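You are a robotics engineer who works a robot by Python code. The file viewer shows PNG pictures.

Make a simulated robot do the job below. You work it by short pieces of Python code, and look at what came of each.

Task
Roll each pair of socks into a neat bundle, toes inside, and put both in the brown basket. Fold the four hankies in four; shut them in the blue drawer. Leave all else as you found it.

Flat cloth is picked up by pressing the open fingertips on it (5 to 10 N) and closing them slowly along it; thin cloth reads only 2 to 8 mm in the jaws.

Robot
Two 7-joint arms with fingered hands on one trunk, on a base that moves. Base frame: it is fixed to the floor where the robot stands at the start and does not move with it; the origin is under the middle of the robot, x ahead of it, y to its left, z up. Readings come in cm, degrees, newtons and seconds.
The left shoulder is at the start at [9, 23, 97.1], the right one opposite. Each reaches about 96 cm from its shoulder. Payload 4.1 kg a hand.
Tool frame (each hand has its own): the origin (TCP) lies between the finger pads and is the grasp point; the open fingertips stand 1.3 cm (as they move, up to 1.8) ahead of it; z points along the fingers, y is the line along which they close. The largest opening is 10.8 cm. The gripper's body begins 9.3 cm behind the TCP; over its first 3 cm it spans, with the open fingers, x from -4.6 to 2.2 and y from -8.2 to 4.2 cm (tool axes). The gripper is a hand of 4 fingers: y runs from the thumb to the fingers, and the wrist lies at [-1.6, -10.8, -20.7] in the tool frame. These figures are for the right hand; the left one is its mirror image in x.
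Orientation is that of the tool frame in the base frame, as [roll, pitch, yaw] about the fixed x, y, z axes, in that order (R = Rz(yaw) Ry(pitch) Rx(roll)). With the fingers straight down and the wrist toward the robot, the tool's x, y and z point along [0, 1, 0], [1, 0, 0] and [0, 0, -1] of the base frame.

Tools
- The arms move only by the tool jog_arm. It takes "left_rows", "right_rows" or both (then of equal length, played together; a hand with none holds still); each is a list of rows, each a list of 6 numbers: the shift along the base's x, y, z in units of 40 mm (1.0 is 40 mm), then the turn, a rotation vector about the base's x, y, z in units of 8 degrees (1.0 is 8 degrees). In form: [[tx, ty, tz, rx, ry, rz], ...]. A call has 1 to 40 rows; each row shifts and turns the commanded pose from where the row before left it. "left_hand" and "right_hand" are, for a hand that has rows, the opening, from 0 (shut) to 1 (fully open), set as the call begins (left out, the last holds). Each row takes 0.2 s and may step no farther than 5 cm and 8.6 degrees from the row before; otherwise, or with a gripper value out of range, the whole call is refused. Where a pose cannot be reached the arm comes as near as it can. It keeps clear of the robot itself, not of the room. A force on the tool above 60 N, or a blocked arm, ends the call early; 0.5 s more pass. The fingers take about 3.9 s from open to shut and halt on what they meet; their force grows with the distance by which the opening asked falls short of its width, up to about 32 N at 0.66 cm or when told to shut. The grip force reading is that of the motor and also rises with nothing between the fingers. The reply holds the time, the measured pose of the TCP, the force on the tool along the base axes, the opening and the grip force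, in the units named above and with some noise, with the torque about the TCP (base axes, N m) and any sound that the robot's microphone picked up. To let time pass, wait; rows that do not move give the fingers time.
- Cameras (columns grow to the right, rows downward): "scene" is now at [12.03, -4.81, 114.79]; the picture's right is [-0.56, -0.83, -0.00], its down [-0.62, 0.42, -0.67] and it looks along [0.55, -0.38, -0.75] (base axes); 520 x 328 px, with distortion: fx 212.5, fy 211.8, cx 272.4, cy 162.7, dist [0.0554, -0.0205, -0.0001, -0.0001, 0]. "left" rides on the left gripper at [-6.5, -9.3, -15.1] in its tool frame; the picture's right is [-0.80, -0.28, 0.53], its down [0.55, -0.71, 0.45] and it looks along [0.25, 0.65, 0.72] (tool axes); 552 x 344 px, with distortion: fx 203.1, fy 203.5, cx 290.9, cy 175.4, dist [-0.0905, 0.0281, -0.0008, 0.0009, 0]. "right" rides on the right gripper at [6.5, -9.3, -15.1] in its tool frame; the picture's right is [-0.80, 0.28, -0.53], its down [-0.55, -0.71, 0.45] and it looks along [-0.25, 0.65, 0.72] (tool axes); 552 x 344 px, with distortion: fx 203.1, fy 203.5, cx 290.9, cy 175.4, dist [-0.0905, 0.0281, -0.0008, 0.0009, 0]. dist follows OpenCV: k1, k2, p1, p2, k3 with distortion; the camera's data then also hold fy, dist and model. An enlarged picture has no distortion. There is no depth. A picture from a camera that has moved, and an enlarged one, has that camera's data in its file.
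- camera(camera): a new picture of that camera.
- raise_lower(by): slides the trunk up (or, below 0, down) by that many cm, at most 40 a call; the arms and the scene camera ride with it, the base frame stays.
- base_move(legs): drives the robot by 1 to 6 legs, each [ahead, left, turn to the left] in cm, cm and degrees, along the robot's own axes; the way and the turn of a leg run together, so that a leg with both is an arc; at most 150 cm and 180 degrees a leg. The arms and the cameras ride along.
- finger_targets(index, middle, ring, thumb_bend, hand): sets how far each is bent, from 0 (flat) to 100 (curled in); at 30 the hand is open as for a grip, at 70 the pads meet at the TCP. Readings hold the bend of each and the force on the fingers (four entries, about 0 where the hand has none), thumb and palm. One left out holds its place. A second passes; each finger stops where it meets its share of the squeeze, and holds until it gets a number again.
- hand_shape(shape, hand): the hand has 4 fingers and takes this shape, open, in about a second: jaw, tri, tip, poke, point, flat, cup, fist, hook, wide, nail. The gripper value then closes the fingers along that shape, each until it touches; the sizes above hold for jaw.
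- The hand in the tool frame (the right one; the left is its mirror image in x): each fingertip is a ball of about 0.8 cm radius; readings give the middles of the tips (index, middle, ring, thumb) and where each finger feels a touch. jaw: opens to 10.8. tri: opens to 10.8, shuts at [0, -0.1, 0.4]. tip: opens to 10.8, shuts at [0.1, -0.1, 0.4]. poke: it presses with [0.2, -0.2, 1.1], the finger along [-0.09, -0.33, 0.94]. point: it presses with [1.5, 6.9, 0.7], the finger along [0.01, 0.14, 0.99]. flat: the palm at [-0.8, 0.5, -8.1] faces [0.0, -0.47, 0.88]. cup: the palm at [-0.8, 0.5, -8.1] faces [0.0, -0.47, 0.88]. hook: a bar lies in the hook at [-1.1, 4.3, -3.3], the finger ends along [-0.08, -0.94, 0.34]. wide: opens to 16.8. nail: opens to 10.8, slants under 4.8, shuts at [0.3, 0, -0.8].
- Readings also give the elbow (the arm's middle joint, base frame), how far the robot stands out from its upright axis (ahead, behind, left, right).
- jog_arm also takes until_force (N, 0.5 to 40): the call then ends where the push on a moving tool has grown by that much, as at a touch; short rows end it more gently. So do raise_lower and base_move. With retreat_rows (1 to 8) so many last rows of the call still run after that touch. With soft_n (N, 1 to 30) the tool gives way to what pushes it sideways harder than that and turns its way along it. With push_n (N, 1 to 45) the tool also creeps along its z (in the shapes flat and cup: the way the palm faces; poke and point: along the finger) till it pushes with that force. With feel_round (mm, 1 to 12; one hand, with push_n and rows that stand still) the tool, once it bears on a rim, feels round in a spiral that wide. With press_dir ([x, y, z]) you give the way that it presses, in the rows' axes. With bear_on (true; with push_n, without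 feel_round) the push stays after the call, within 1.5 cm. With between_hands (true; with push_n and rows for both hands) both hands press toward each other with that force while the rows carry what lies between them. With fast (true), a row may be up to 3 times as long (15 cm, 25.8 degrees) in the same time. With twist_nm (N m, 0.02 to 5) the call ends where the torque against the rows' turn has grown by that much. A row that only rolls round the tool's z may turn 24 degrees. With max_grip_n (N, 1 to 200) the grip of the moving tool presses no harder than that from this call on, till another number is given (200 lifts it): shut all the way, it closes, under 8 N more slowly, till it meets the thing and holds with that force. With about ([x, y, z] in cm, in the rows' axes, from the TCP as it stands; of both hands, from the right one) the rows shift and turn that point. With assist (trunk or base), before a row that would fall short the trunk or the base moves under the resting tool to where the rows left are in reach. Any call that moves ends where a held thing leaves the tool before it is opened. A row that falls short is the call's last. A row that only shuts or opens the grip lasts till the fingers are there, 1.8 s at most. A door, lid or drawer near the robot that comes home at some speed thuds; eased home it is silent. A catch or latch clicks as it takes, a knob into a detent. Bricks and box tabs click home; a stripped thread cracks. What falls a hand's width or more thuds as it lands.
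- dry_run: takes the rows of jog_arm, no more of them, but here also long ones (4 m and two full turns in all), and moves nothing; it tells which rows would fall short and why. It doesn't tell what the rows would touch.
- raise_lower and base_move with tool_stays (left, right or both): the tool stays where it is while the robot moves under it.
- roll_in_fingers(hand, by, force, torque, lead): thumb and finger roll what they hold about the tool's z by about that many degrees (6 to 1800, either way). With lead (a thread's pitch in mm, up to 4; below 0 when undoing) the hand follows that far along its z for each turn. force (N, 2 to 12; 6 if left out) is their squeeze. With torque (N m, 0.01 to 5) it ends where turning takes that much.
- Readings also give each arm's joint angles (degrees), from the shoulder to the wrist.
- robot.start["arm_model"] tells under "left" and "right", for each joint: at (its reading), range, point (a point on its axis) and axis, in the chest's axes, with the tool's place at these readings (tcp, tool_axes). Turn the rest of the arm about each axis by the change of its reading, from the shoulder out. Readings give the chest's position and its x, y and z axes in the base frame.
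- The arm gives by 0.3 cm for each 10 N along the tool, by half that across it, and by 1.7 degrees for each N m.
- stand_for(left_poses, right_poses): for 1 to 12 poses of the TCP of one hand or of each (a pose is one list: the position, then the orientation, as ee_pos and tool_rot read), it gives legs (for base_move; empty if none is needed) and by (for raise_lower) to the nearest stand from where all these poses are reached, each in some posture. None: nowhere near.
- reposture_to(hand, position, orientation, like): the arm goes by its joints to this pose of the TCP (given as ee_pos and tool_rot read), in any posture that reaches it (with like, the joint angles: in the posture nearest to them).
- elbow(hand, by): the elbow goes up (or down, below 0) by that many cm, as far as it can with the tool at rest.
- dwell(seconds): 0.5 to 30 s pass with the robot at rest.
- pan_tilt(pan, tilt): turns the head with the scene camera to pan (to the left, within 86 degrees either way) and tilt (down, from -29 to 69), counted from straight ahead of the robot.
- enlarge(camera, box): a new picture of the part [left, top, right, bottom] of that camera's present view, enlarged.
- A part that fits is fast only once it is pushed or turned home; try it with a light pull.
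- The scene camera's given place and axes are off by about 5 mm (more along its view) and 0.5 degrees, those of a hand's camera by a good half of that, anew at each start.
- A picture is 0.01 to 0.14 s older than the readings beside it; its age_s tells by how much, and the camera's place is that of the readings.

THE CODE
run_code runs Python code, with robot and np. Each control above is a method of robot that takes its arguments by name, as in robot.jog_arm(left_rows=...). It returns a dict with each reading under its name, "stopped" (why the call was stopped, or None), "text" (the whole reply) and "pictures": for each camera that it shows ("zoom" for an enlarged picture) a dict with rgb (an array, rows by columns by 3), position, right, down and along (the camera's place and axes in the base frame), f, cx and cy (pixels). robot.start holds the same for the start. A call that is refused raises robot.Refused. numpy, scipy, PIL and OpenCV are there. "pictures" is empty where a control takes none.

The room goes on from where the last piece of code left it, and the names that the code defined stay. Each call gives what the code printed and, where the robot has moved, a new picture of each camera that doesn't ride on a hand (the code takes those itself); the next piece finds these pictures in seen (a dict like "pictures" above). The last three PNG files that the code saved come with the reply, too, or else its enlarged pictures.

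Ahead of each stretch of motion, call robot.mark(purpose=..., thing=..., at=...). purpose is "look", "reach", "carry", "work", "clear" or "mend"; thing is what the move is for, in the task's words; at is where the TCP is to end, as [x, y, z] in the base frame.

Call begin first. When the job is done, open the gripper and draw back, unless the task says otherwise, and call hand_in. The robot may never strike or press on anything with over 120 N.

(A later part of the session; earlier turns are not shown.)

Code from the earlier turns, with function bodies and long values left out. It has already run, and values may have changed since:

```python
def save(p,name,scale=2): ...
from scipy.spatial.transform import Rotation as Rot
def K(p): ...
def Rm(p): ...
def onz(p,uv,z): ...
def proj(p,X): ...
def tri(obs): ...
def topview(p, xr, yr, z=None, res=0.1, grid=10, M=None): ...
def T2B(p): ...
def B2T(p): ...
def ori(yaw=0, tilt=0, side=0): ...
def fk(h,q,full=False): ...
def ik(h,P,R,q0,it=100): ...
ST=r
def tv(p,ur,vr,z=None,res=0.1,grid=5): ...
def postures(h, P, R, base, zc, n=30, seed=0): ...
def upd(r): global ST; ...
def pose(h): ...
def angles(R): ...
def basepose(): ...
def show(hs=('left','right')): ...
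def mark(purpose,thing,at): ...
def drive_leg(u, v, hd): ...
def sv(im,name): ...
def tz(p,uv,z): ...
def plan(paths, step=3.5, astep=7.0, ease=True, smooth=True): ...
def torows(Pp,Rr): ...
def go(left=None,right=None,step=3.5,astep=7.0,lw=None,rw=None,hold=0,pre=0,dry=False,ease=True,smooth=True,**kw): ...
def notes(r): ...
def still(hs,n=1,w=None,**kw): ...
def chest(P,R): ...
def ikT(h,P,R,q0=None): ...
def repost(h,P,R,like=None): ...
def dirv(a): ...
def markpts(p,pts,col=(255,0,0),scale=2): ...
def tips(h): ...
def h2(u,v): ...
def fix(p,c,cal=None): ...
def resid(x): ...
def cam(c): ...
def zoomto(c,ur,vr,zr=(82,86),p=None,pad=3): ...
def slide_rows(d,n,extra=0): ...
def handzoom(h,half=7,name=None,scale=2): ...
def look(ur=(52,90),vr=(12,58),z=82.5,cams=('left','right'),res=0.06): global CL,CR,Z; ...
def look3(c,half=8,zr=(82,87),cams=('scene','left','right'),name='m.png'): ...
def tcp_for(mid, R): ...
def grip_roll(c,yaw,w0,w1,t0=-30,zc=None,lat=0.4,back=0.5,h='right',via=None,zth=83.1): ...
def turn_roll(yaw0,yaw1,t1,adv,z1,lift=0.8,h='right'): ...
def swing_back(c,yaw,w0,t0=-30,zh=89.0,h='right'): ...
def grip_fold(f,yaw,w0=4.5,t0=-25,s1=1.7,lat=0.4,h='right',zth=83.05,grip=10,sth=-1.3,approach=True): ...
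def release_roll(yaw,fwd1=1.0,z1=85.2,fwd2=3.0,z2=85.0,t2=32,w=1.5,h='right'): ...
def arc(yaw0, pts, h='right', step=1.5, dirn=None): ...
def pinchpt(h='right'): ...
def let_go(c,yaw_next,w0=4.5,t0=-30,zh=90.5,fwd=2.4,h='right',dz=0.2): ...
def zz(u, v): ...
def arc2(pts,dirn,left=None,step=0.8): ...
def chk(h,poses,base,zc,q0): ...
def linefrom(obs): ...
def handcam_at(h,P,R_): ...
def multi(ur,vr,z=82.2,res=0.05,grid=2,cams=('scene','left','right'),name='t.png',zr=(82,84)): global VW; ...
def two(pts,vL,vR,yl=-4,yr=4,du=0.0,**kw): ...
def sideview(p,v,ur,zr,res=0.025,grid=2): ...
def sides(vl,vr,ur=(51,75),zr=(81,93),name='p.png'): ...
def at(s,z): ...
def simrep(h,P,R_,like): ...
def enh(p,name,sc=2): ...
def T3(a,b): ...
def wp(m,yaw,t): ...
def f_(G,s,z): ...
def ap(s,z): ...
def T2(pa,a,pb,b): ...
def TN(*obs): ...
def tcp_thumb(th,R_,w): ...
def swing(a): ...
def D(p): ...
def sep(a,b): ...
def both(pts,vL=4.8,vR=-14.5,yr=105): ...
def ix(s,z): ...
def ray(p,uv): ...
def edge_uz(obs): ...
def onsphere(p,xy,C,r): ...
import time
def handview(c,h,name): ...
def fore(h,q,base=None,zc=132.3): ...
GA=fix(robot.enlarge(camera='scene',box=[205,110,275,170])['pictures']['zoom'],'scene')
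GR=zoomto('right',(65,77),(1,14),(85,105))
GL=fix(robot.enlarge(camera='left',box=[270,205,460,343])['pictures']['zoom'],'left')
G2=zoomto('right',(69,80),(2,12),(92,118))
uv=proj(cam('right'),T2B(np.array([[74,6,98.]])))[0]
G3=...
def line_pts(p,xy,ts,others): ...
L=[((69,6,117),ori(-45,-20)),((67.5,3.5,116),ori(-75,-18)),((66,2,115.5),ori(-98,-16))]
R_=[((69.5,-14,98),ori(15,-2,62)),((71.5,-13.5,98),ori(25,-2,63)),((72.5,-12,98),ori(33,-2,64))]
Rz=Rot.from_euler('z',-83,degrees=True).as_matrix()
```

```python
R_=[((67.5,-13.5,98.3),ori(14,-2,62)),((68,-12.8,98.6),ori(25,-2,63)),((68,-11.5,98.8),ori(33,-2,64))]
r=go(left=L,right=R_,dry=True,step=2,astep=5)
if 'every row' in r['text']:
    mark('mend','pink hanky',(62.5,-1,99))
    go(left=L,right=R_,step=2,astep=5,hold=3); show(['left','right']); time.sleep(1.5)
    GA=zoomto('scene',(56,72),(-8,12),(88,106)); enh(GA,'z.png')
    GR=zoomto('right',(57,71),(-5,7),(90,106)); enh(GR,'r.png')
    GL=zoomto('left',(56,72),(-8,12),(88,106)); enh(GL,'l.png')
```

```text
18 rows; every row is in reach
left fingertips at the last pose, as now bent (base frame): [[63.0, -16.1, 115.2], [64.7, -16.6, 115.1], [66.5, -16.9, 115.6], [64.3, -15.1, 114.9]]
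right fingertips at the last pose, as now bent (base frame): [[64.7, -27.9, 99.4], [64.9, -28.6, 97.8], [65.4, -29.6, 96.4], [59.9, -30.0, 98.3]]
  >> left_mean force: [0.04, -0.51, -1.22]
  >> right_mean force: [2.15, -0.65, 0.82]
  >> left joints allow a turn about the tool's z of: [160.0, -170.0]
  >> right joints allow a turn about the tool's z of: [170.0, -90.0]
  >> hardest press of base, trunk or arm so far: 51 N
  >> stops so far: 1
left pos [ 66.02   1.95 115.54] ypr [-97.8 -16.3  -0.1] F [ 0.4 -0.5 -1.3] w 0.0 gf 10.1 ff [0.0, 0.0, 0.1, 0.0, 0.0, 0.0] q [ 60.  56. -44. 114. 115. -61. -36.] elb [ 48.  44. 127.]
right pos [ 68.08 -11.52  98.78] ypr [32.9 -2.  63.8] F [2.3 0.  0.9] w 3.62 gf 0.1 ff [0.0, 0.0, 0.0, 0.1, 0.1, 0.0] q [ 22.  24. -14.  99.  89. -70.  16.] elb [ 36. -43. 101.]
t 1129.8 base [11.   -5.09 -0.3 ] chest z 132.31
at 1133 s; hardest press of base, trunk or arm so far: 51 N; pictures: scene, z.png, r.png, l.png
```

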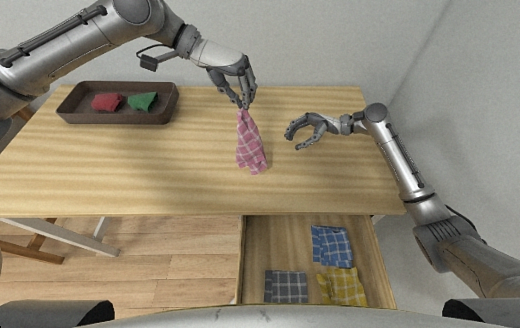

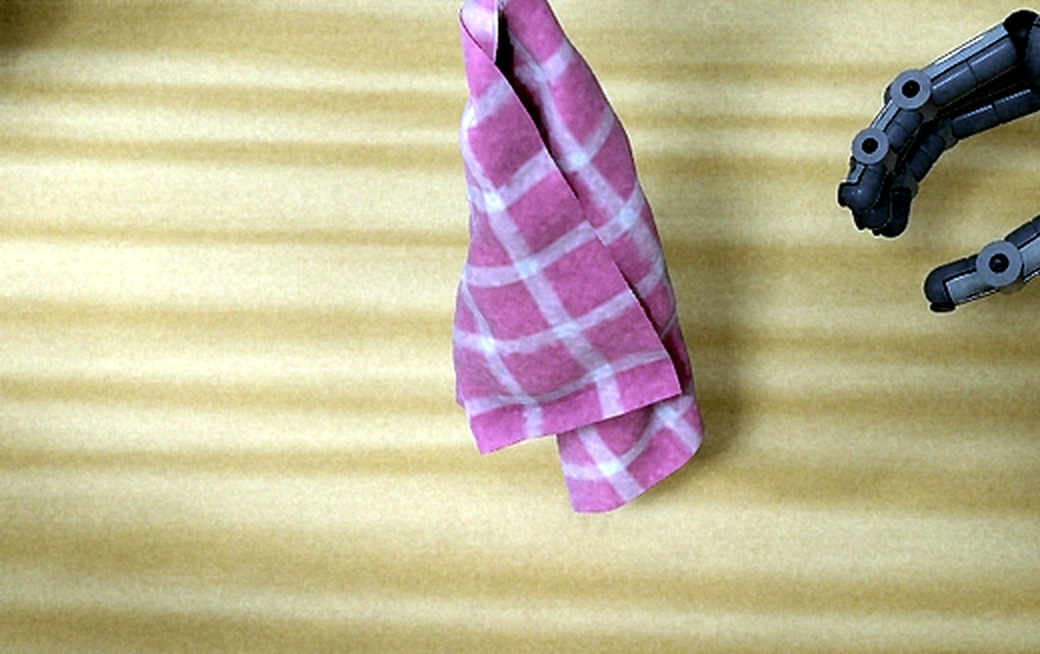

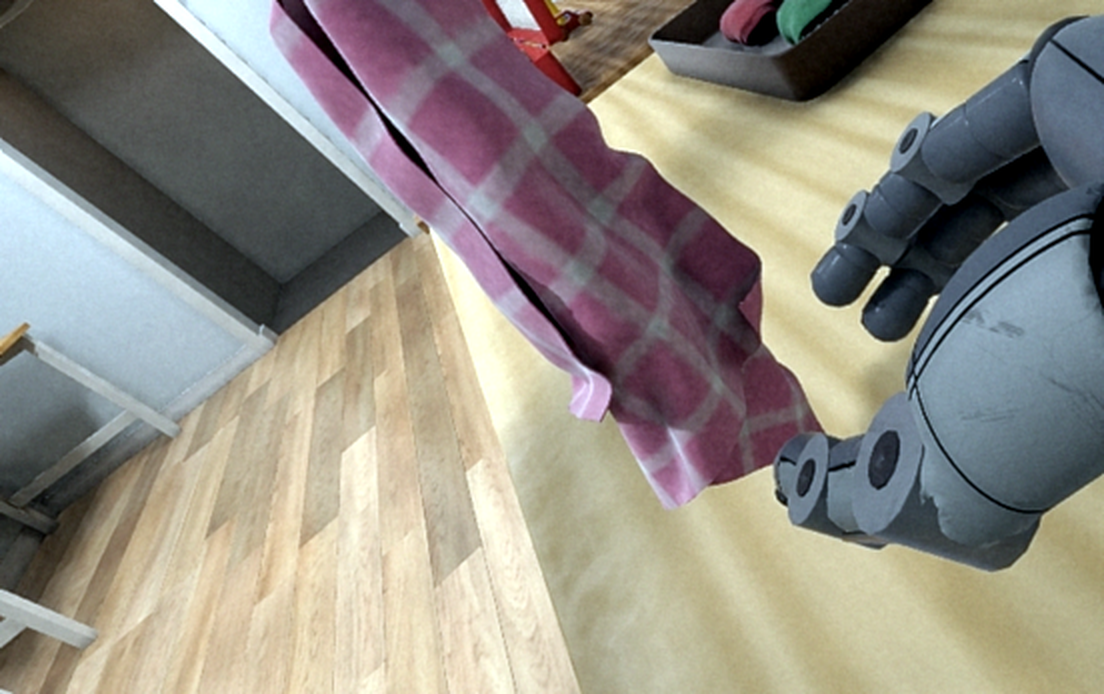

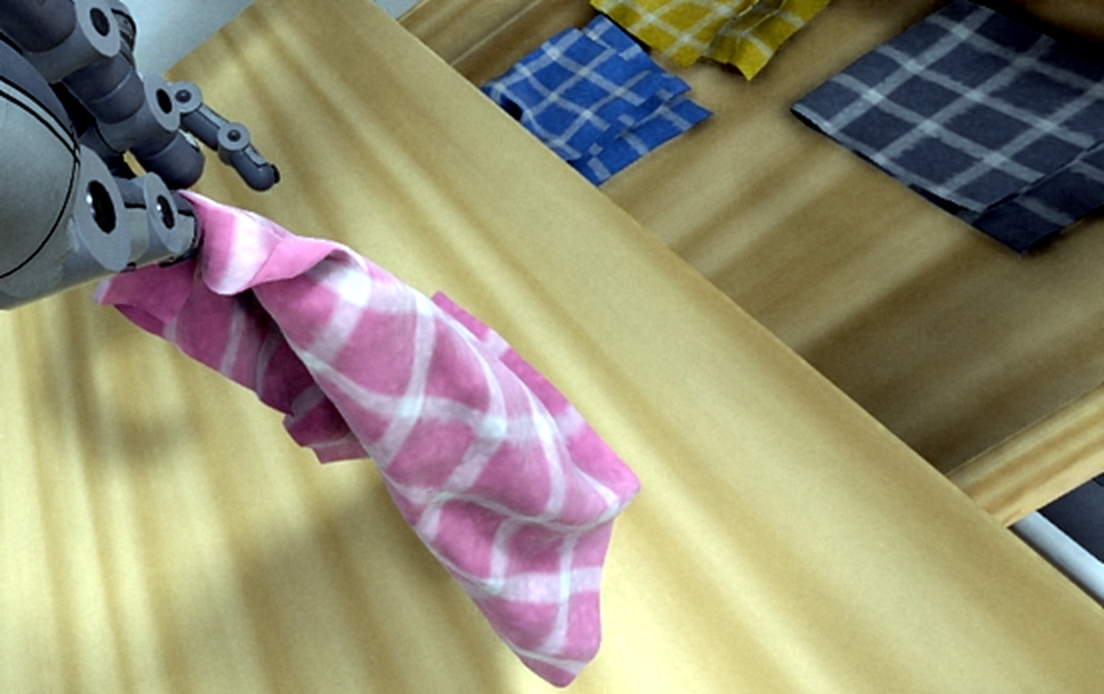

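```python
print('corner',TN((GA,(681,395)),(GL,(438,293))),TN((GA,(681,395)),(GL,(438,293)),(GR,(600,420))))
print('edge s1',TN((GA,(667,352)),(GR,(608,382))))
print('edge s2',TN((GA,(631,289)),(GR,(540,312))))
print('edge s3',TN((GA,(590,226)),(GR,(470,222))))
print('bottom bend',TN((GA,(482,454)),(GL,(638,488))))
print('bottom s1',TN((GA,(610,416)),(GL,(500,343))))
G4=zoomto('right',(59,66),(-3,3),(95,104)); enh(G4,'r.png')
G5=zoomto('scene',(59,66),(-4,4),(95,104)); enh(G5,'z.png')
print('back x',TN((GA,(627,217)),(GR,(530,135))),TN((GA,(578,160)),(GR,(455,55))))
print('back x2',TN((GA,(615,245)),(GR,(483,207))),TN((GA,(668,412)),(GR,(660,330))),TN((GA,(610,468)),(GR,(672,440))))
```

```text
corner (array([61.9, -2.8, 96.8]), [0.16, 0.16]) (array([61.8, -2.7, 96.9]), [0.15, 0.2, 0.07])
edge s1 (array([62.9, -2.2, 97.7]), [0.21, 0.21])
edge s2 (array([ 63.1,  -1. , 100.9]), [0.47, 0.47])
edge s3 (array([ 63.5,   0.3, 104.2]), [0.38, 0.38])
bottom bend (array([60.7,  5.3, 94.1]), [0.05, 0.05])
bottom s1 (array([61.2,  0. , 96.3]), [0.11, 0.11])
back x (array([ 65.6,  -0.7, 104.4]), [1.08, 1.08]) (array([ 65.6,   0.7, 107.4]), [1.05, 1.05])
back x2 (array([ 63.6,  -0.4, 104. ]), [0.3, 0.3]) (array([63.7, -1.5, 95.9]), [1.88, 1.88]) (array([62.2,  0.6, 91.5]), [0.43, 0.43])
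at 1133 s; hardest press of base, trunk or arm so far: 51 N; pictures: r.png, z.png
```

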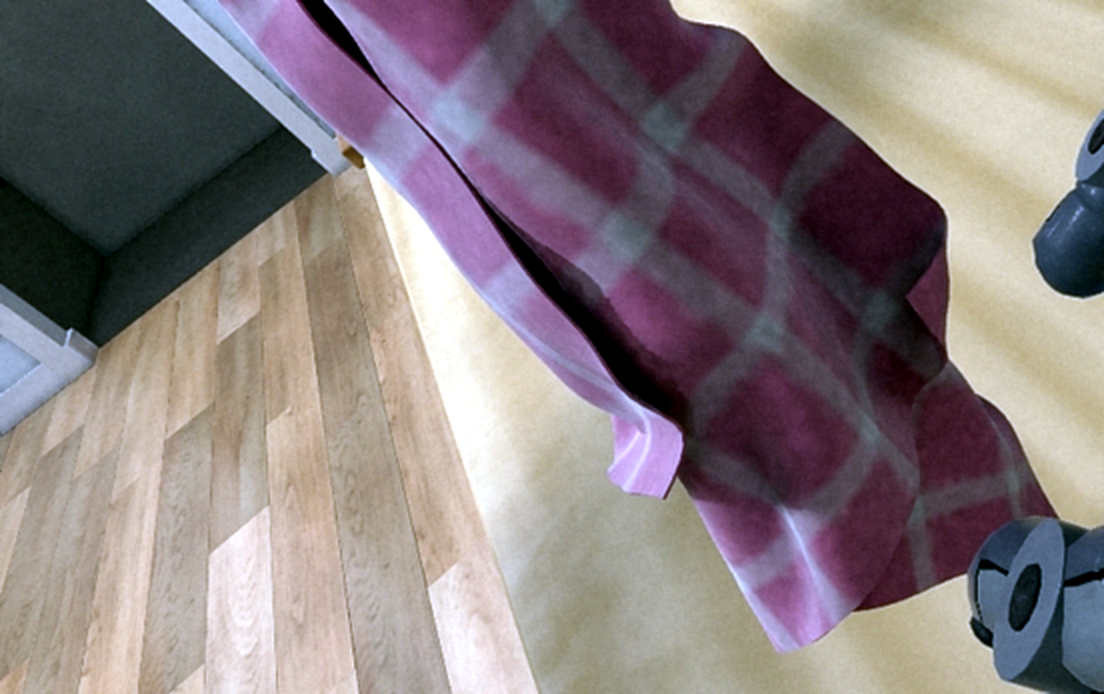

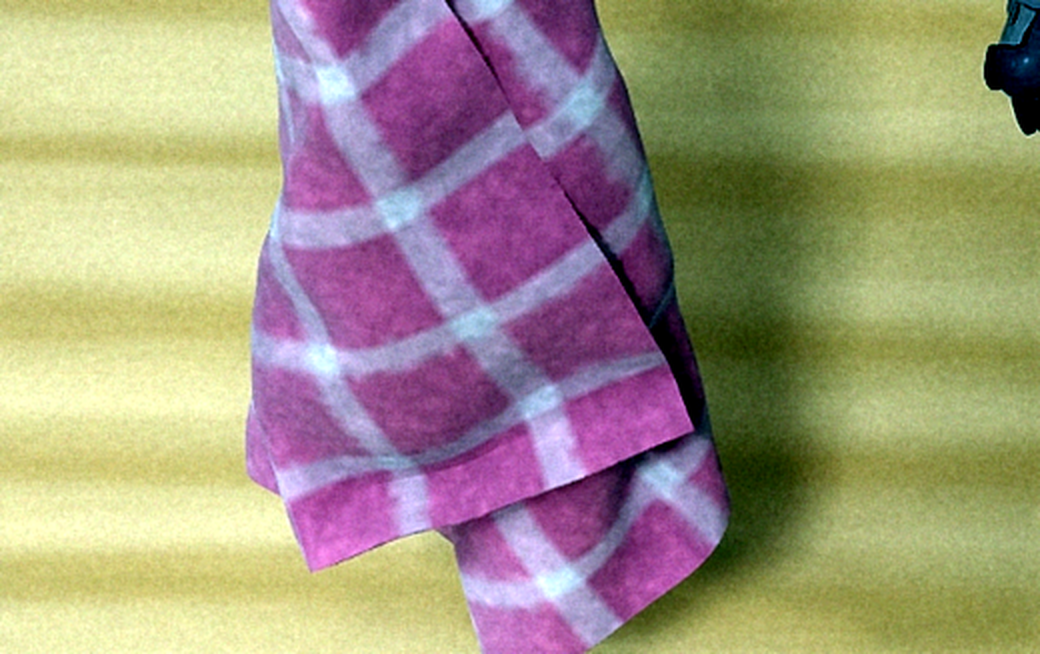

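```python
Rc=ori(20,-2,70); a=Rc[:,2]; yv=Rc[:,1]; print(a.round(2),yv.round(2))
Tc=np.array([62.2,-1.5,98.0])
path=[(Tc-7.5*a+[1,0,-0.8],ori(26,-2,67)),(Tc-3.6*a,Rc)]
r=go(right=path,dry=True,step=1.5)
if 'every row' in r['text']:
    go(right=path,step=1.5,rw=2.1,hold=1); show(['right']); print(tips('right').round(1))
    G4=zoomto('right',(59,66),(-5,2),(95,102)); enh(G4,'r.png')
    G5=zoomto('scene',(59,66),(-7,3),(95,102)); enh(G5,'z.png')
    G6=zoomto('left',(59,66),(-7,3),(95,102)); enh(G6,'l.png')
```

```text
[-0.31  0.89 -0.34] [0.94 0.34 0.03]
7 rows; every row is in reach
right fingertips at the last pose, as now bent (base frame): [[62.2, -20.7, 99.9], [62.2, -21.3, 98.3], [62.5, -22.1, 96.7], [57.1, -21.5, 98.8]]
  >> right joints allow a turn about the tool's z of: [180.0, -190.0]
  >> hardest press of base, trunk or arm so far: 51 N
  >> stops so far: 1
right pos [63.29 -4.67 99.2 ] ypr [19.9 -1.9 70. ] F [ 2.7 -0.2  1.1] w 2.0 gf 0.1 ff [0.0, 0.1, 0.0, 0.0, 0.1, 0.0] q [ 10.  17. -19. 115.  70. -58.  32.] elb [ 28. -39.  96.]
t 1134.8 base [11.   -5.09 -0.3 ] chest z 132.31
[[64.7 -3.5 99.9]
 [65.  -4.  98.2]
 [65.3 -4.8 96.7]
 [61.5 -5.1 99. ]]
at 1135 s; hardest press of base, trunk or arm so far: 51 N; pictures: scene, r.png, z.png, l.png
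```

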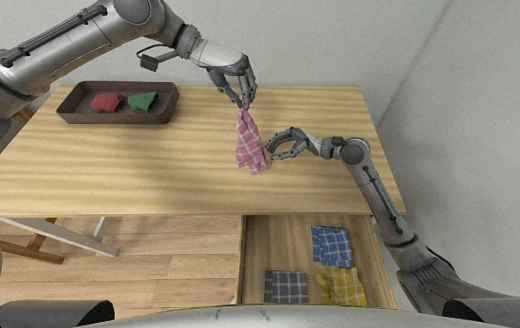

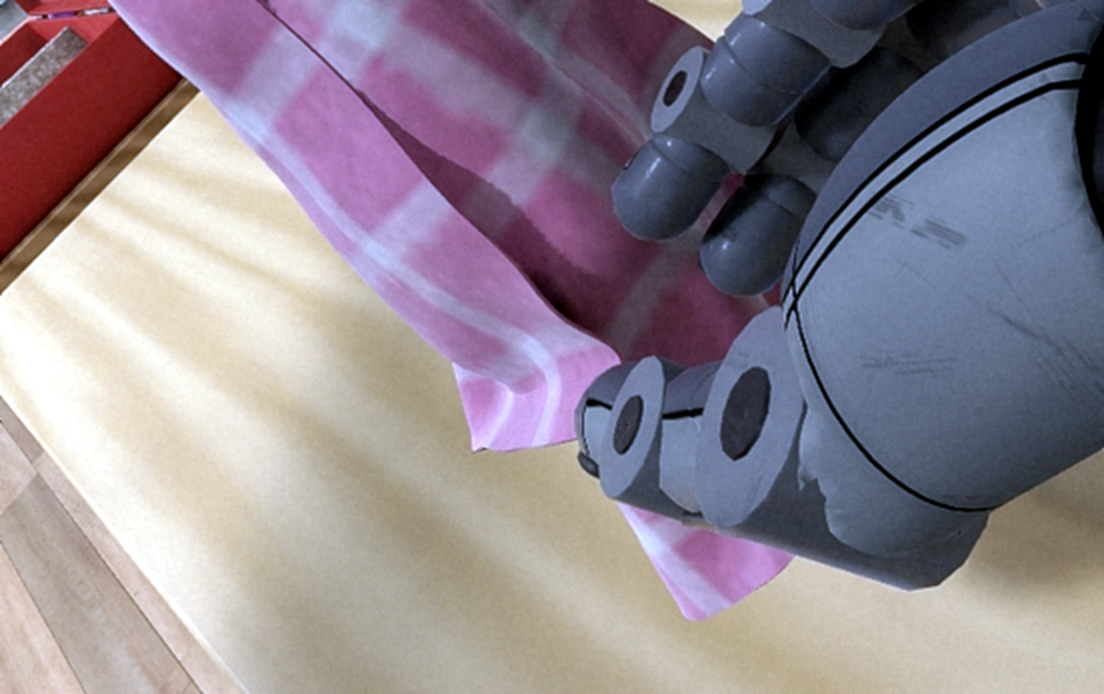

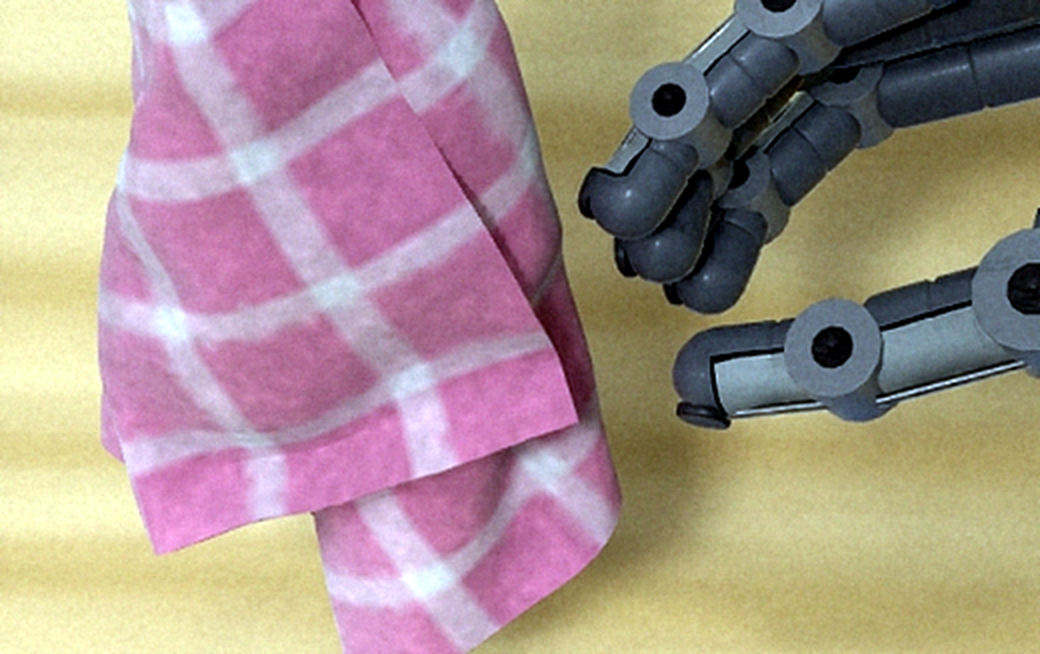

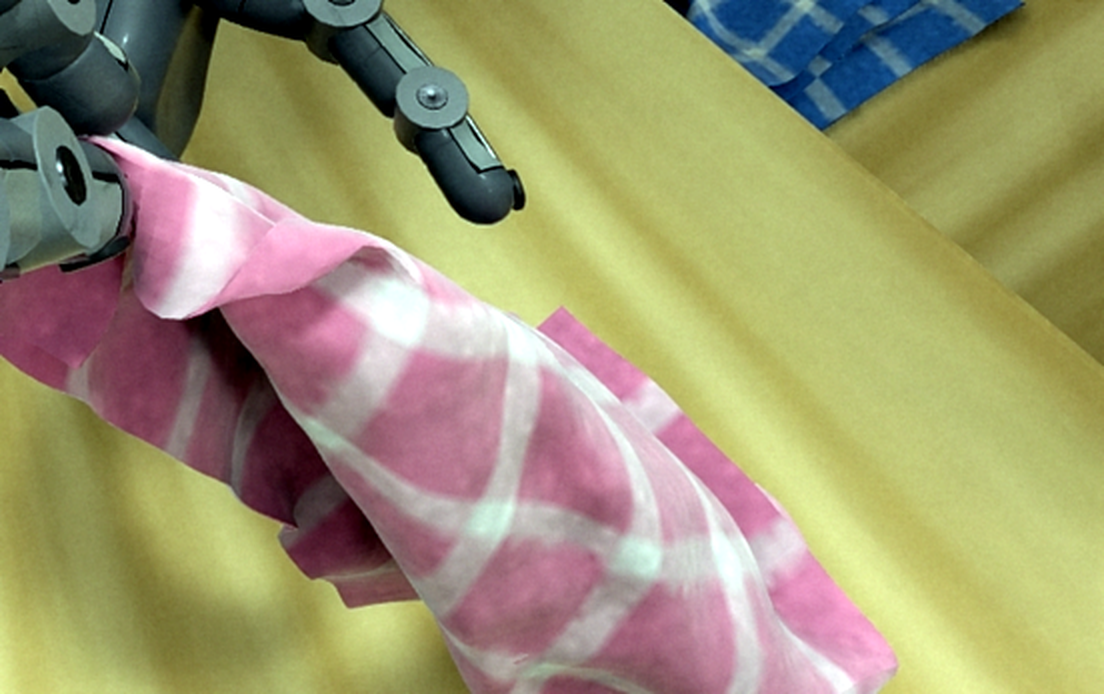

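```python
go(right=[(Tc-1.6*a+[-0.15,0,0],Rc),(Tc-0.2*a+[-0.1,0,0],Rc)],step=0.5,hold=1); show(['right']); print(tips('right').round(1))
G4=zoomto('right',(59,66),(-4,3),(95,102)); enh(G4,'r.png')
G5=zoomto('scene',(59,66),(-6,4),(95,102)); enh(G5,'z.png')
G6=zoomto('left',(59,66),(-6,4),(95,102)); enh(G6,'l.png')
```

```text
>> right joints allow a turn about the tool's z of: [140.0, -190.0]
  >> hardest press of base, trunk or arm so far: 51 N
  >> stops so far: 1
right pos [62.12 -1.65 98.04] ypr [19.9 -1.9 70. ] F [2.  0.3 1.1] w 2.0 gf 0.1 ff [0.1, 0.0, 0.0, 0.0, 0.1, 0.1] q [  9.  13. -22. 114.  66. -56.  32.] elb [ 27. -37.  96.]
t 1137.1 base [11.   -5.09 -0.3 ] chest z 132.4
[[63.5 -0.4 98.8]
 [63.8 -1.  97.1]
 [64.2 -1.8 95.5]
 [60.3 -2.1 97.8]]
at 1137 s; hardest press of base, trunk or arm so far: 51 N; pictures: scene, r.png, z.png, l.png
```

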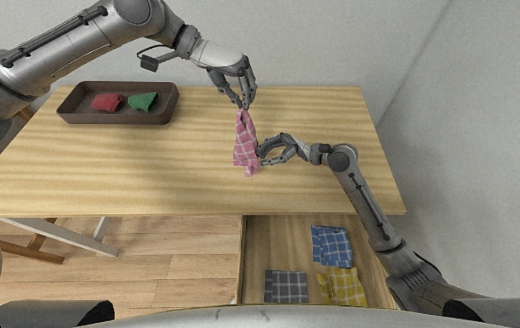

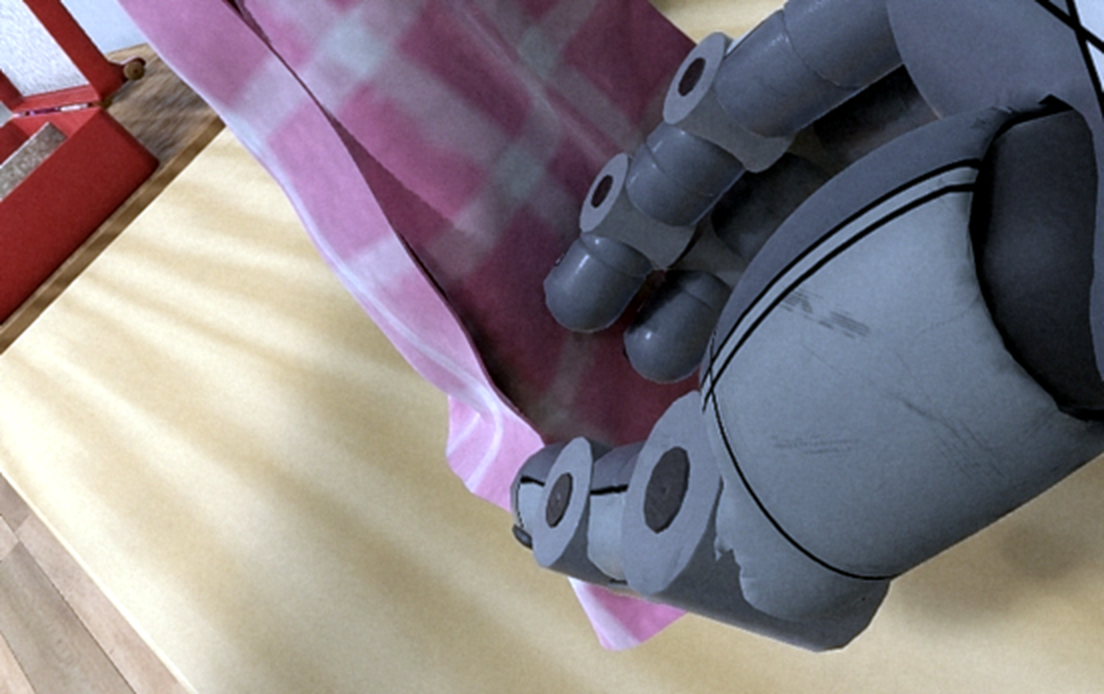

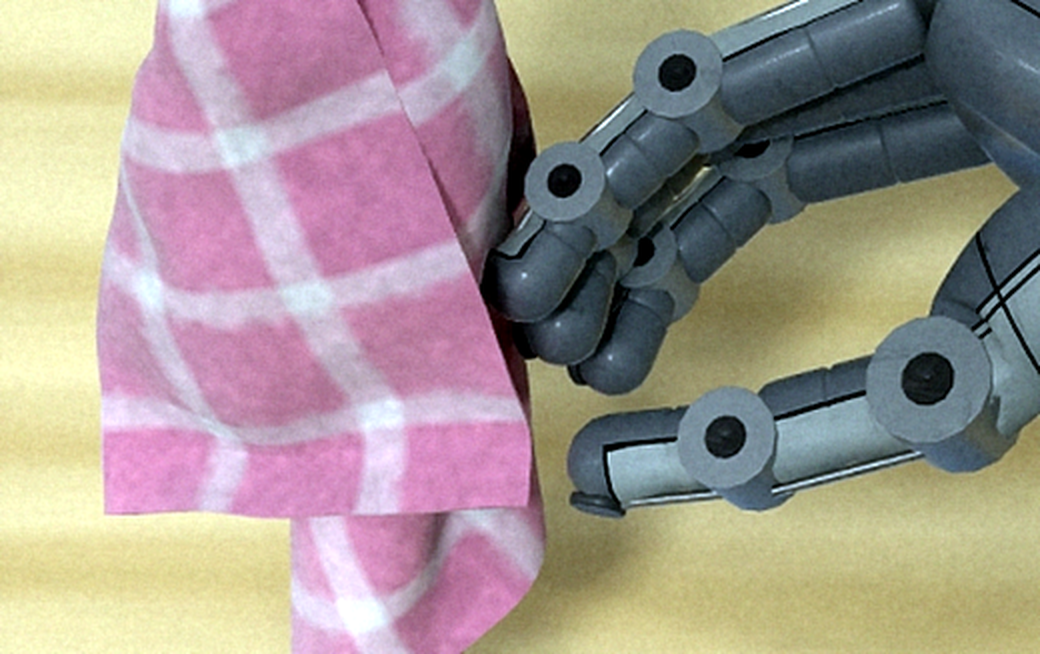

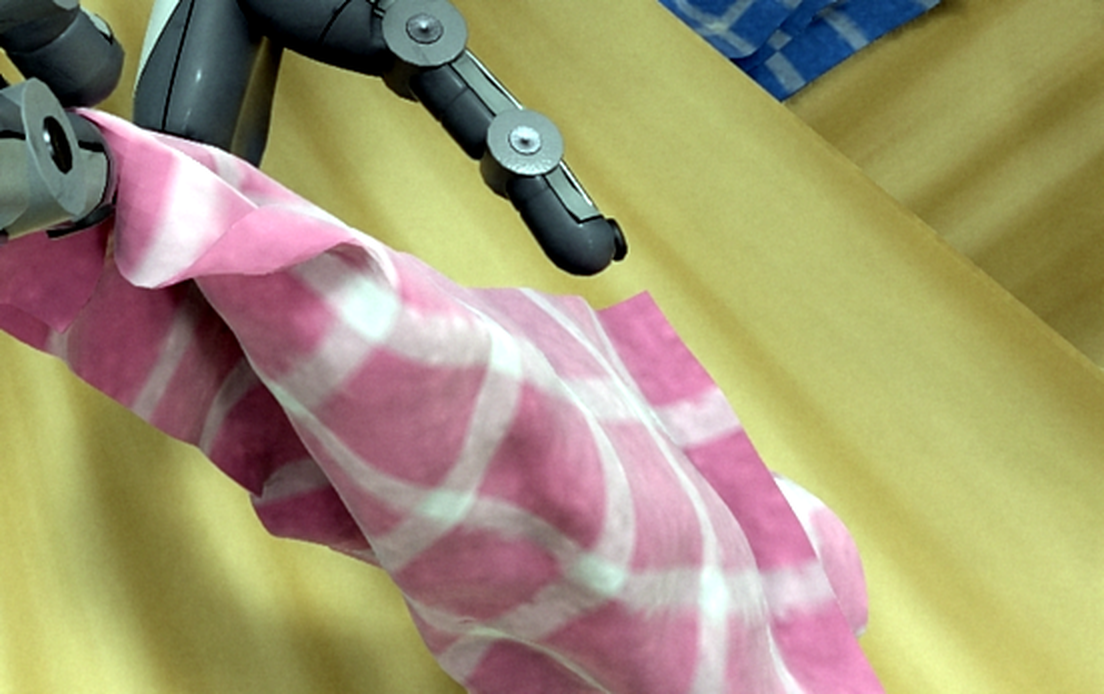

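```python
Rc=ori(-10,-2,74); a=Rc[:,2]; yv=Rc[:,1]
path=[((62,-4.2,97.6),ori(14,-2,71)),((60.6,-5.2,96),ori(0,-2,73)),((59.6,-4.6,94.6),Rc)]
r=go(right=path,dry=True,step=1.0,astep=4)
if 'every row' in r['text']:
    go(right=path,step=1.0,astep=4,rw=3.0,hold=3); show(['right']); print(tips('right').round(1)); time.sleep(1.0)
    G4=zoomto('right',(58,66),(-5,3),(92,101)); enh(G4,'r.png')
    G5=zoomto('scene',(57,66),(-7,4),(92,101)); enh(G5,'z.png')
    G6=zoomto('left',(57,66),(-7,4),(92,101)); enh(G6,'l.png')
```

```text
10 rows; every row is in reach
right fingertips at the last pose, as now bent (base frame): [[58.1, -20.7, 95.3], [57.9, -21.2, 93.6], [57.6, -21.9, 92.0], [54.6, -19.4, 94.3]]
  >> left_mean force: [-0.22, -1.39, -1.18]
  >> right_mean force: [1.15, 0.07, 1.22]
  >> right joints allow a turn about the tool's z of: [20.0, -260.0]
  >> hardest press of base, trunk or arm so far: 51 N
  >> stops so far: 1
right pos [59.66 -4.58 94.65] ypr [-9.9 -2.  74.1] F [1.2 0.3 1.4] w 2.81 gf 0.0 ff [0.0, 0.0, 0.1, 0.0, 0.1, 0.0] q [-12.   5. -26. 121.  32. -35.  46.] elb [ 12. -31.  94.]
t 1140.5 base [11.   -5.09 -0.3 ] chest z 132.39
[[61.9 -4.4 95.3]
 [62.  -4.9 93.7]
 [61.9 -5.7 92.2]
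 [57.3 -4.  94.4]]
at 1141 s; hardest press of base, trunk or arm so far: 51 N; pictures: scene, r.png, z.png, l.png
```

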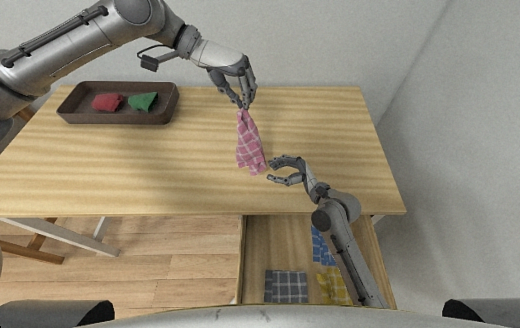

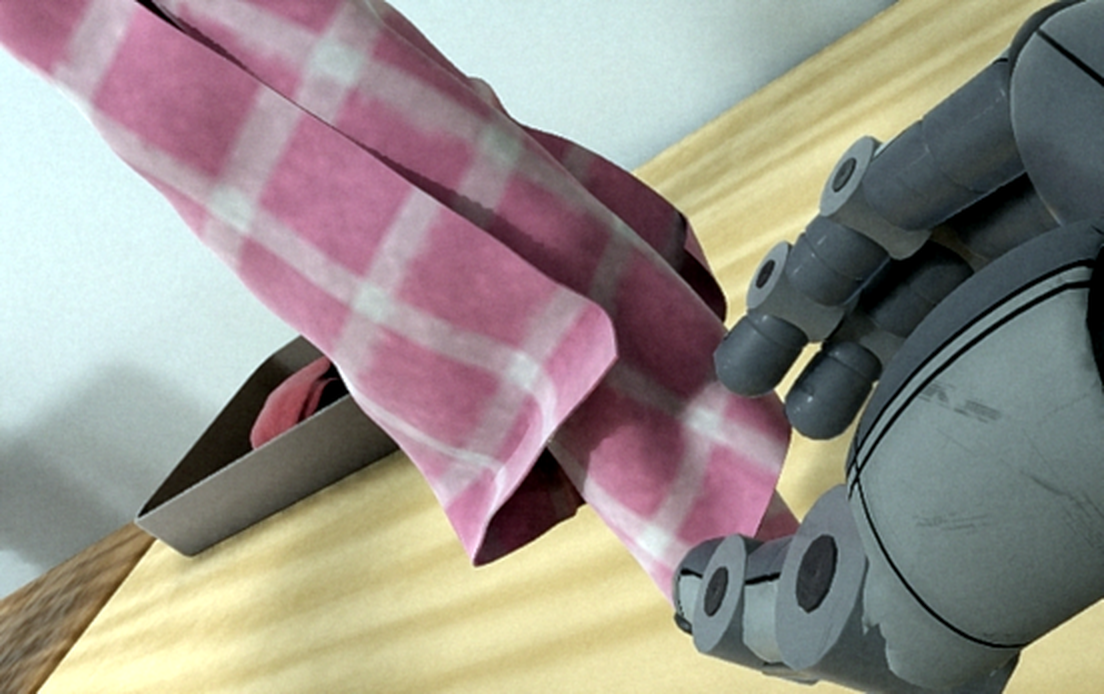

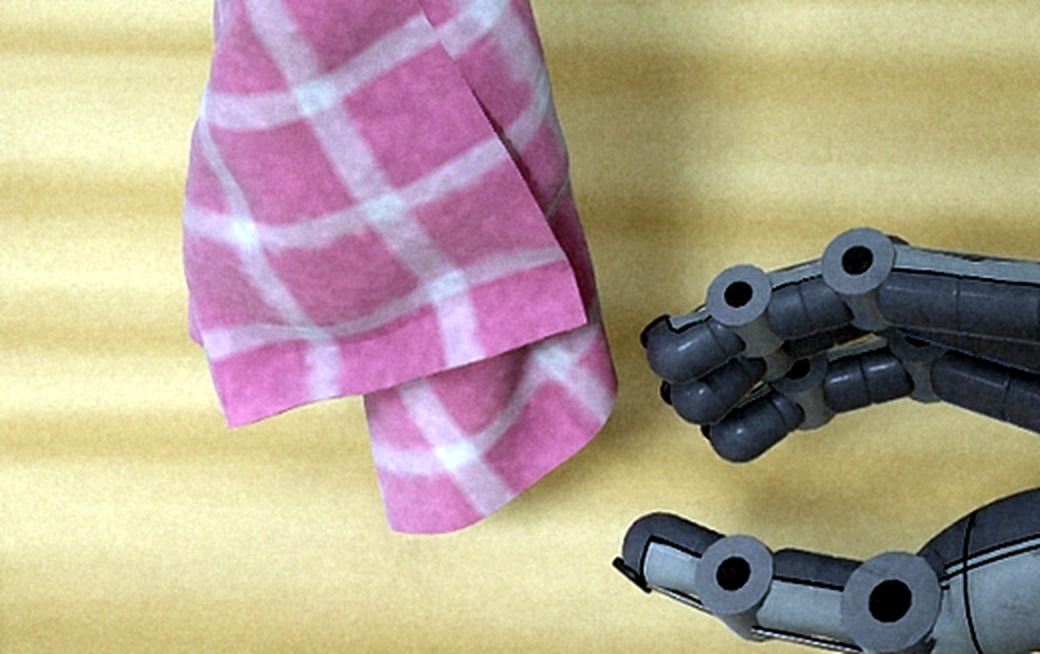

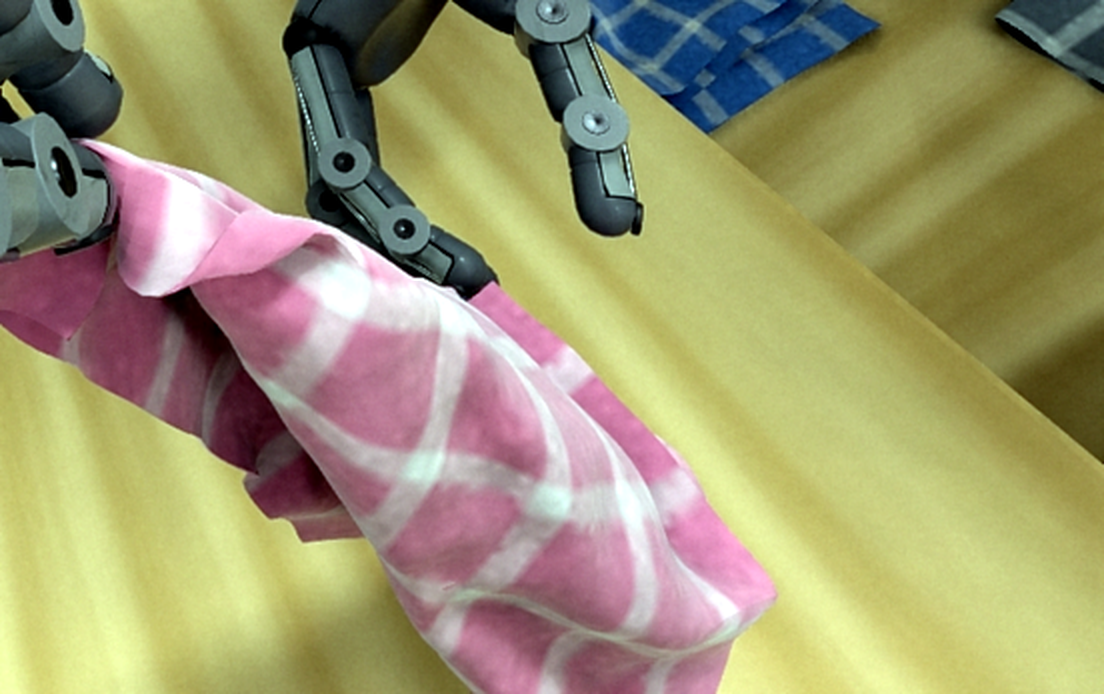

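```python
print('corner',TN((G5,(586,322)),(G6,(495,282)),(G4,(618,358))))
print('crease at edge',TN((G5,(568,261)),(G4,(603,310))))
print('x11',TN((G5,(447,283)),(G4,(527,372))))
print('x21',TN((G5,(387,208)),(G4,(375,300))))
print('hem s1',TN((G5,(461,364)),(G6,(570,365))))
print('back x',TN((G5,(553,362)),(G4,(703,418))))
print('back x low',TN((G5,(457,460)),(G4,(660,545))))
print('back edge',TN((G5,(610,412)),(G4,(783,465))))
print('back x up',TN((G5,(484,18)),(G4,(335,60))),TN((G5,(540,100)),(G4,(503,145))))
```

```text
corner (array([61.2, -2.5, 97.1]), [0.23, 0.07, 0.3])
crease at edge (array([62.4, -2. , 97.6]), [0.29, 0.29])
x11 (array([62. ,  0.6, 97.3]), [0.27, 0.27])
x21 (array([ 61.6,   1.6, 100.7]), [0.24, 0.24])
hem s1 (array([61. ,  0.1, 96.2]), [0.11, 0.11])
back x (array([62.4, -1.6, 93.9]), [0.17, 0.17])
back x low (array([60.7,  0.6, 92.3]), [0.22, 0.22])
back edge (array([61.9, -2.9, 92.3]), [0.3, 0.3])
back x up (array([ 63.6,  -0.6, 104.5]), [0.13, 0.13]) (array([ 64.2,  -1.6, 101.1]), [0.13, 0.13])
at 1141 s; hardest press of base, trunk or arm so far: 51 N; pictures: none, as the robot has not moved
```

```python
Rc=ori(-10,21,74)
off=np.array(ST['right_fingertips'][0]); print(off)
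def byidx(I,R_): return (np.array(I,float)-R_@off,R_)
path=[byidx((61.6,-3.6,95.2),ori(-10,12,74)),byidx((61.6,-2.2,95.1),Rc),byidx((61.8,-1.0,95.2),Rc),byidx((62.4,-0.9,96.2),Rc)]
r=go(right=path,dry=True,step=0.6,astep=3)
if 'every row' in r['text']:
    go(right=path,step=0.6,astep=3,hold=1); show(['right']); print(tips('right').round(1))
    G4=zoomto('right',(58,66),(-5,3),(92,101)); enh(G4,'r.png')
    G5=zoomto('scene',(57,66),(-7,4),(92,101)); enh(G5,'z.png')
    G6=zoomto('left',(57,66),(-7,4),(92,101)); enh(G6,'l.png')
```

```text
[0.74 2.19 0.4 ]
13 rows; every row is in reach
right fingertips at the last pose, as now bent (base frame): [[59.9, -17.7, 96.2], [59.2, -17.9, 94.6], [58.3, -18.3, 93.1], [55.6, -16.0, 97.1]]
  >> right joints allow a turn about the tool's z of: [100.0, -360.0]
  >> hardest press of base, trunk or arm so far: 51 N
  >> stops so far: 1
right pos [59.95 -1.1  96.4 ] ypr [-10.1  20.9  73.8] F [ 2.6  0.4 -1.8] w 2.81 gf 0.0 ff [0.1, 0.0, 0.0, 0.0, 0.0, 0.1] q [ -2.  12. -37. 123.  17. -50.  90.] elb [ 19. -35.  94.]
t 1144.1 base [11.   -5.09 -0.3 ] chest z 132.37
[[62.3 -0.9 96.2]
 [61.7 -1.3 94.6]
 [61.1 -2.  93.2]
 [57.7 -0.5 97.1]]
at 1144 s; hardest press of base, trunk or arm so far: 51 N; pictures: scene, r.png, z.png, l.png
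```

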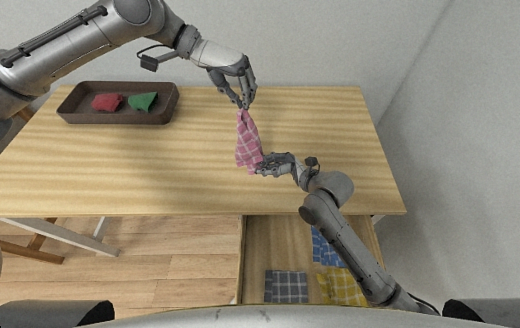

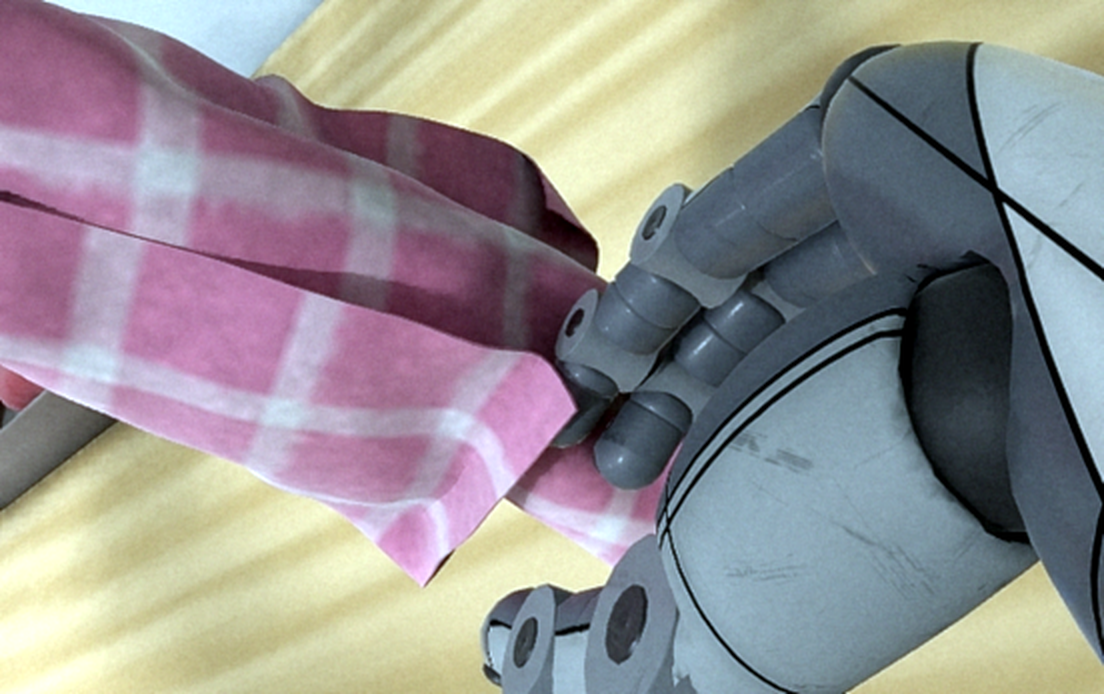

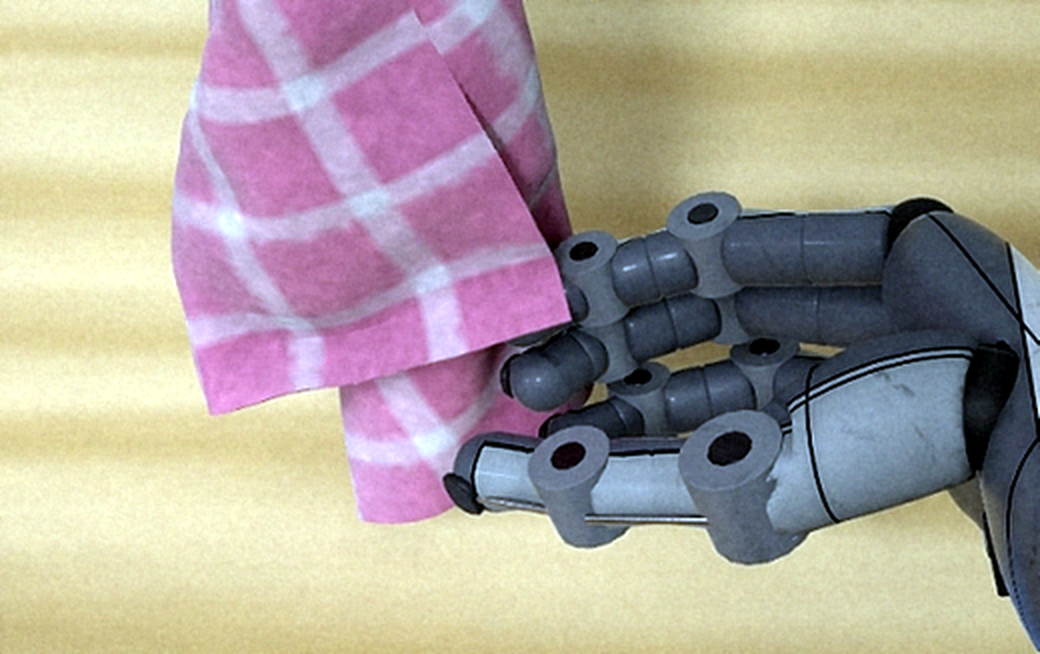

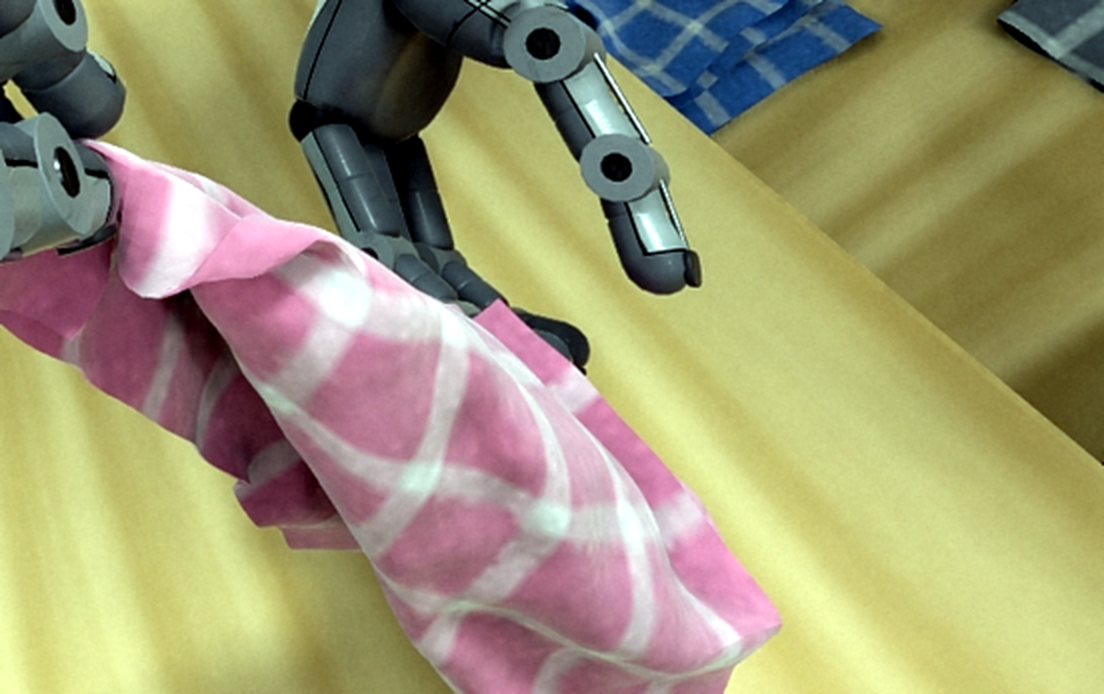

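```python
Rc=ori(-6,19,74)
go(right=[byidx((62.8,-0.5,97.3),ori(-8,20,74)),byidx((63.1,-0.1,98.5),Rc)],step=0.5,astep=3,hold=1); show(['right']); print(tips('right').round(1))
G4=zoomto('right',(58,66),(-4,4),(93,102)); enh(G4,'r.png')
G5=zoomto('scene',(57,66),(-6,5),(93,102)); enh(G5,'z.png')
G6=zoomto('left',(57,66),(-6,5),(93,102)); enh(G6,'l.png')
```

```text
>> right joints allow a turn about the tool's z of: [100.0, -360.0]
  >> hardest press of base, trunk or arm so far: 51 N
  >> stops so far: 1
right pos [60.83 -0.42 98.68] ypr [-5.9 18.9 74.3] F [ 2.5  1.  -2.5] w 2.81 gf 0.1 ff [0.0, 0.0, 0.1, 0.0, 0.0, 0.1] q [  2.  14. -37. 124.  22. -50.  89.] elb [ 22. -37.  95.]
t 1146.0 base [11.   -5.09 -0.3 ] chest z 132.37
[[63.1 -0.1 98.5]
 [62.7 -0.5 96.9]
 [62.1 -1.2 95.5]
 [58.6  0.  99.3]]
at 1146 s; hardest press of base, trunk or arm so far: 51 N; pictures: scene, r.png, z.png, l.png
```

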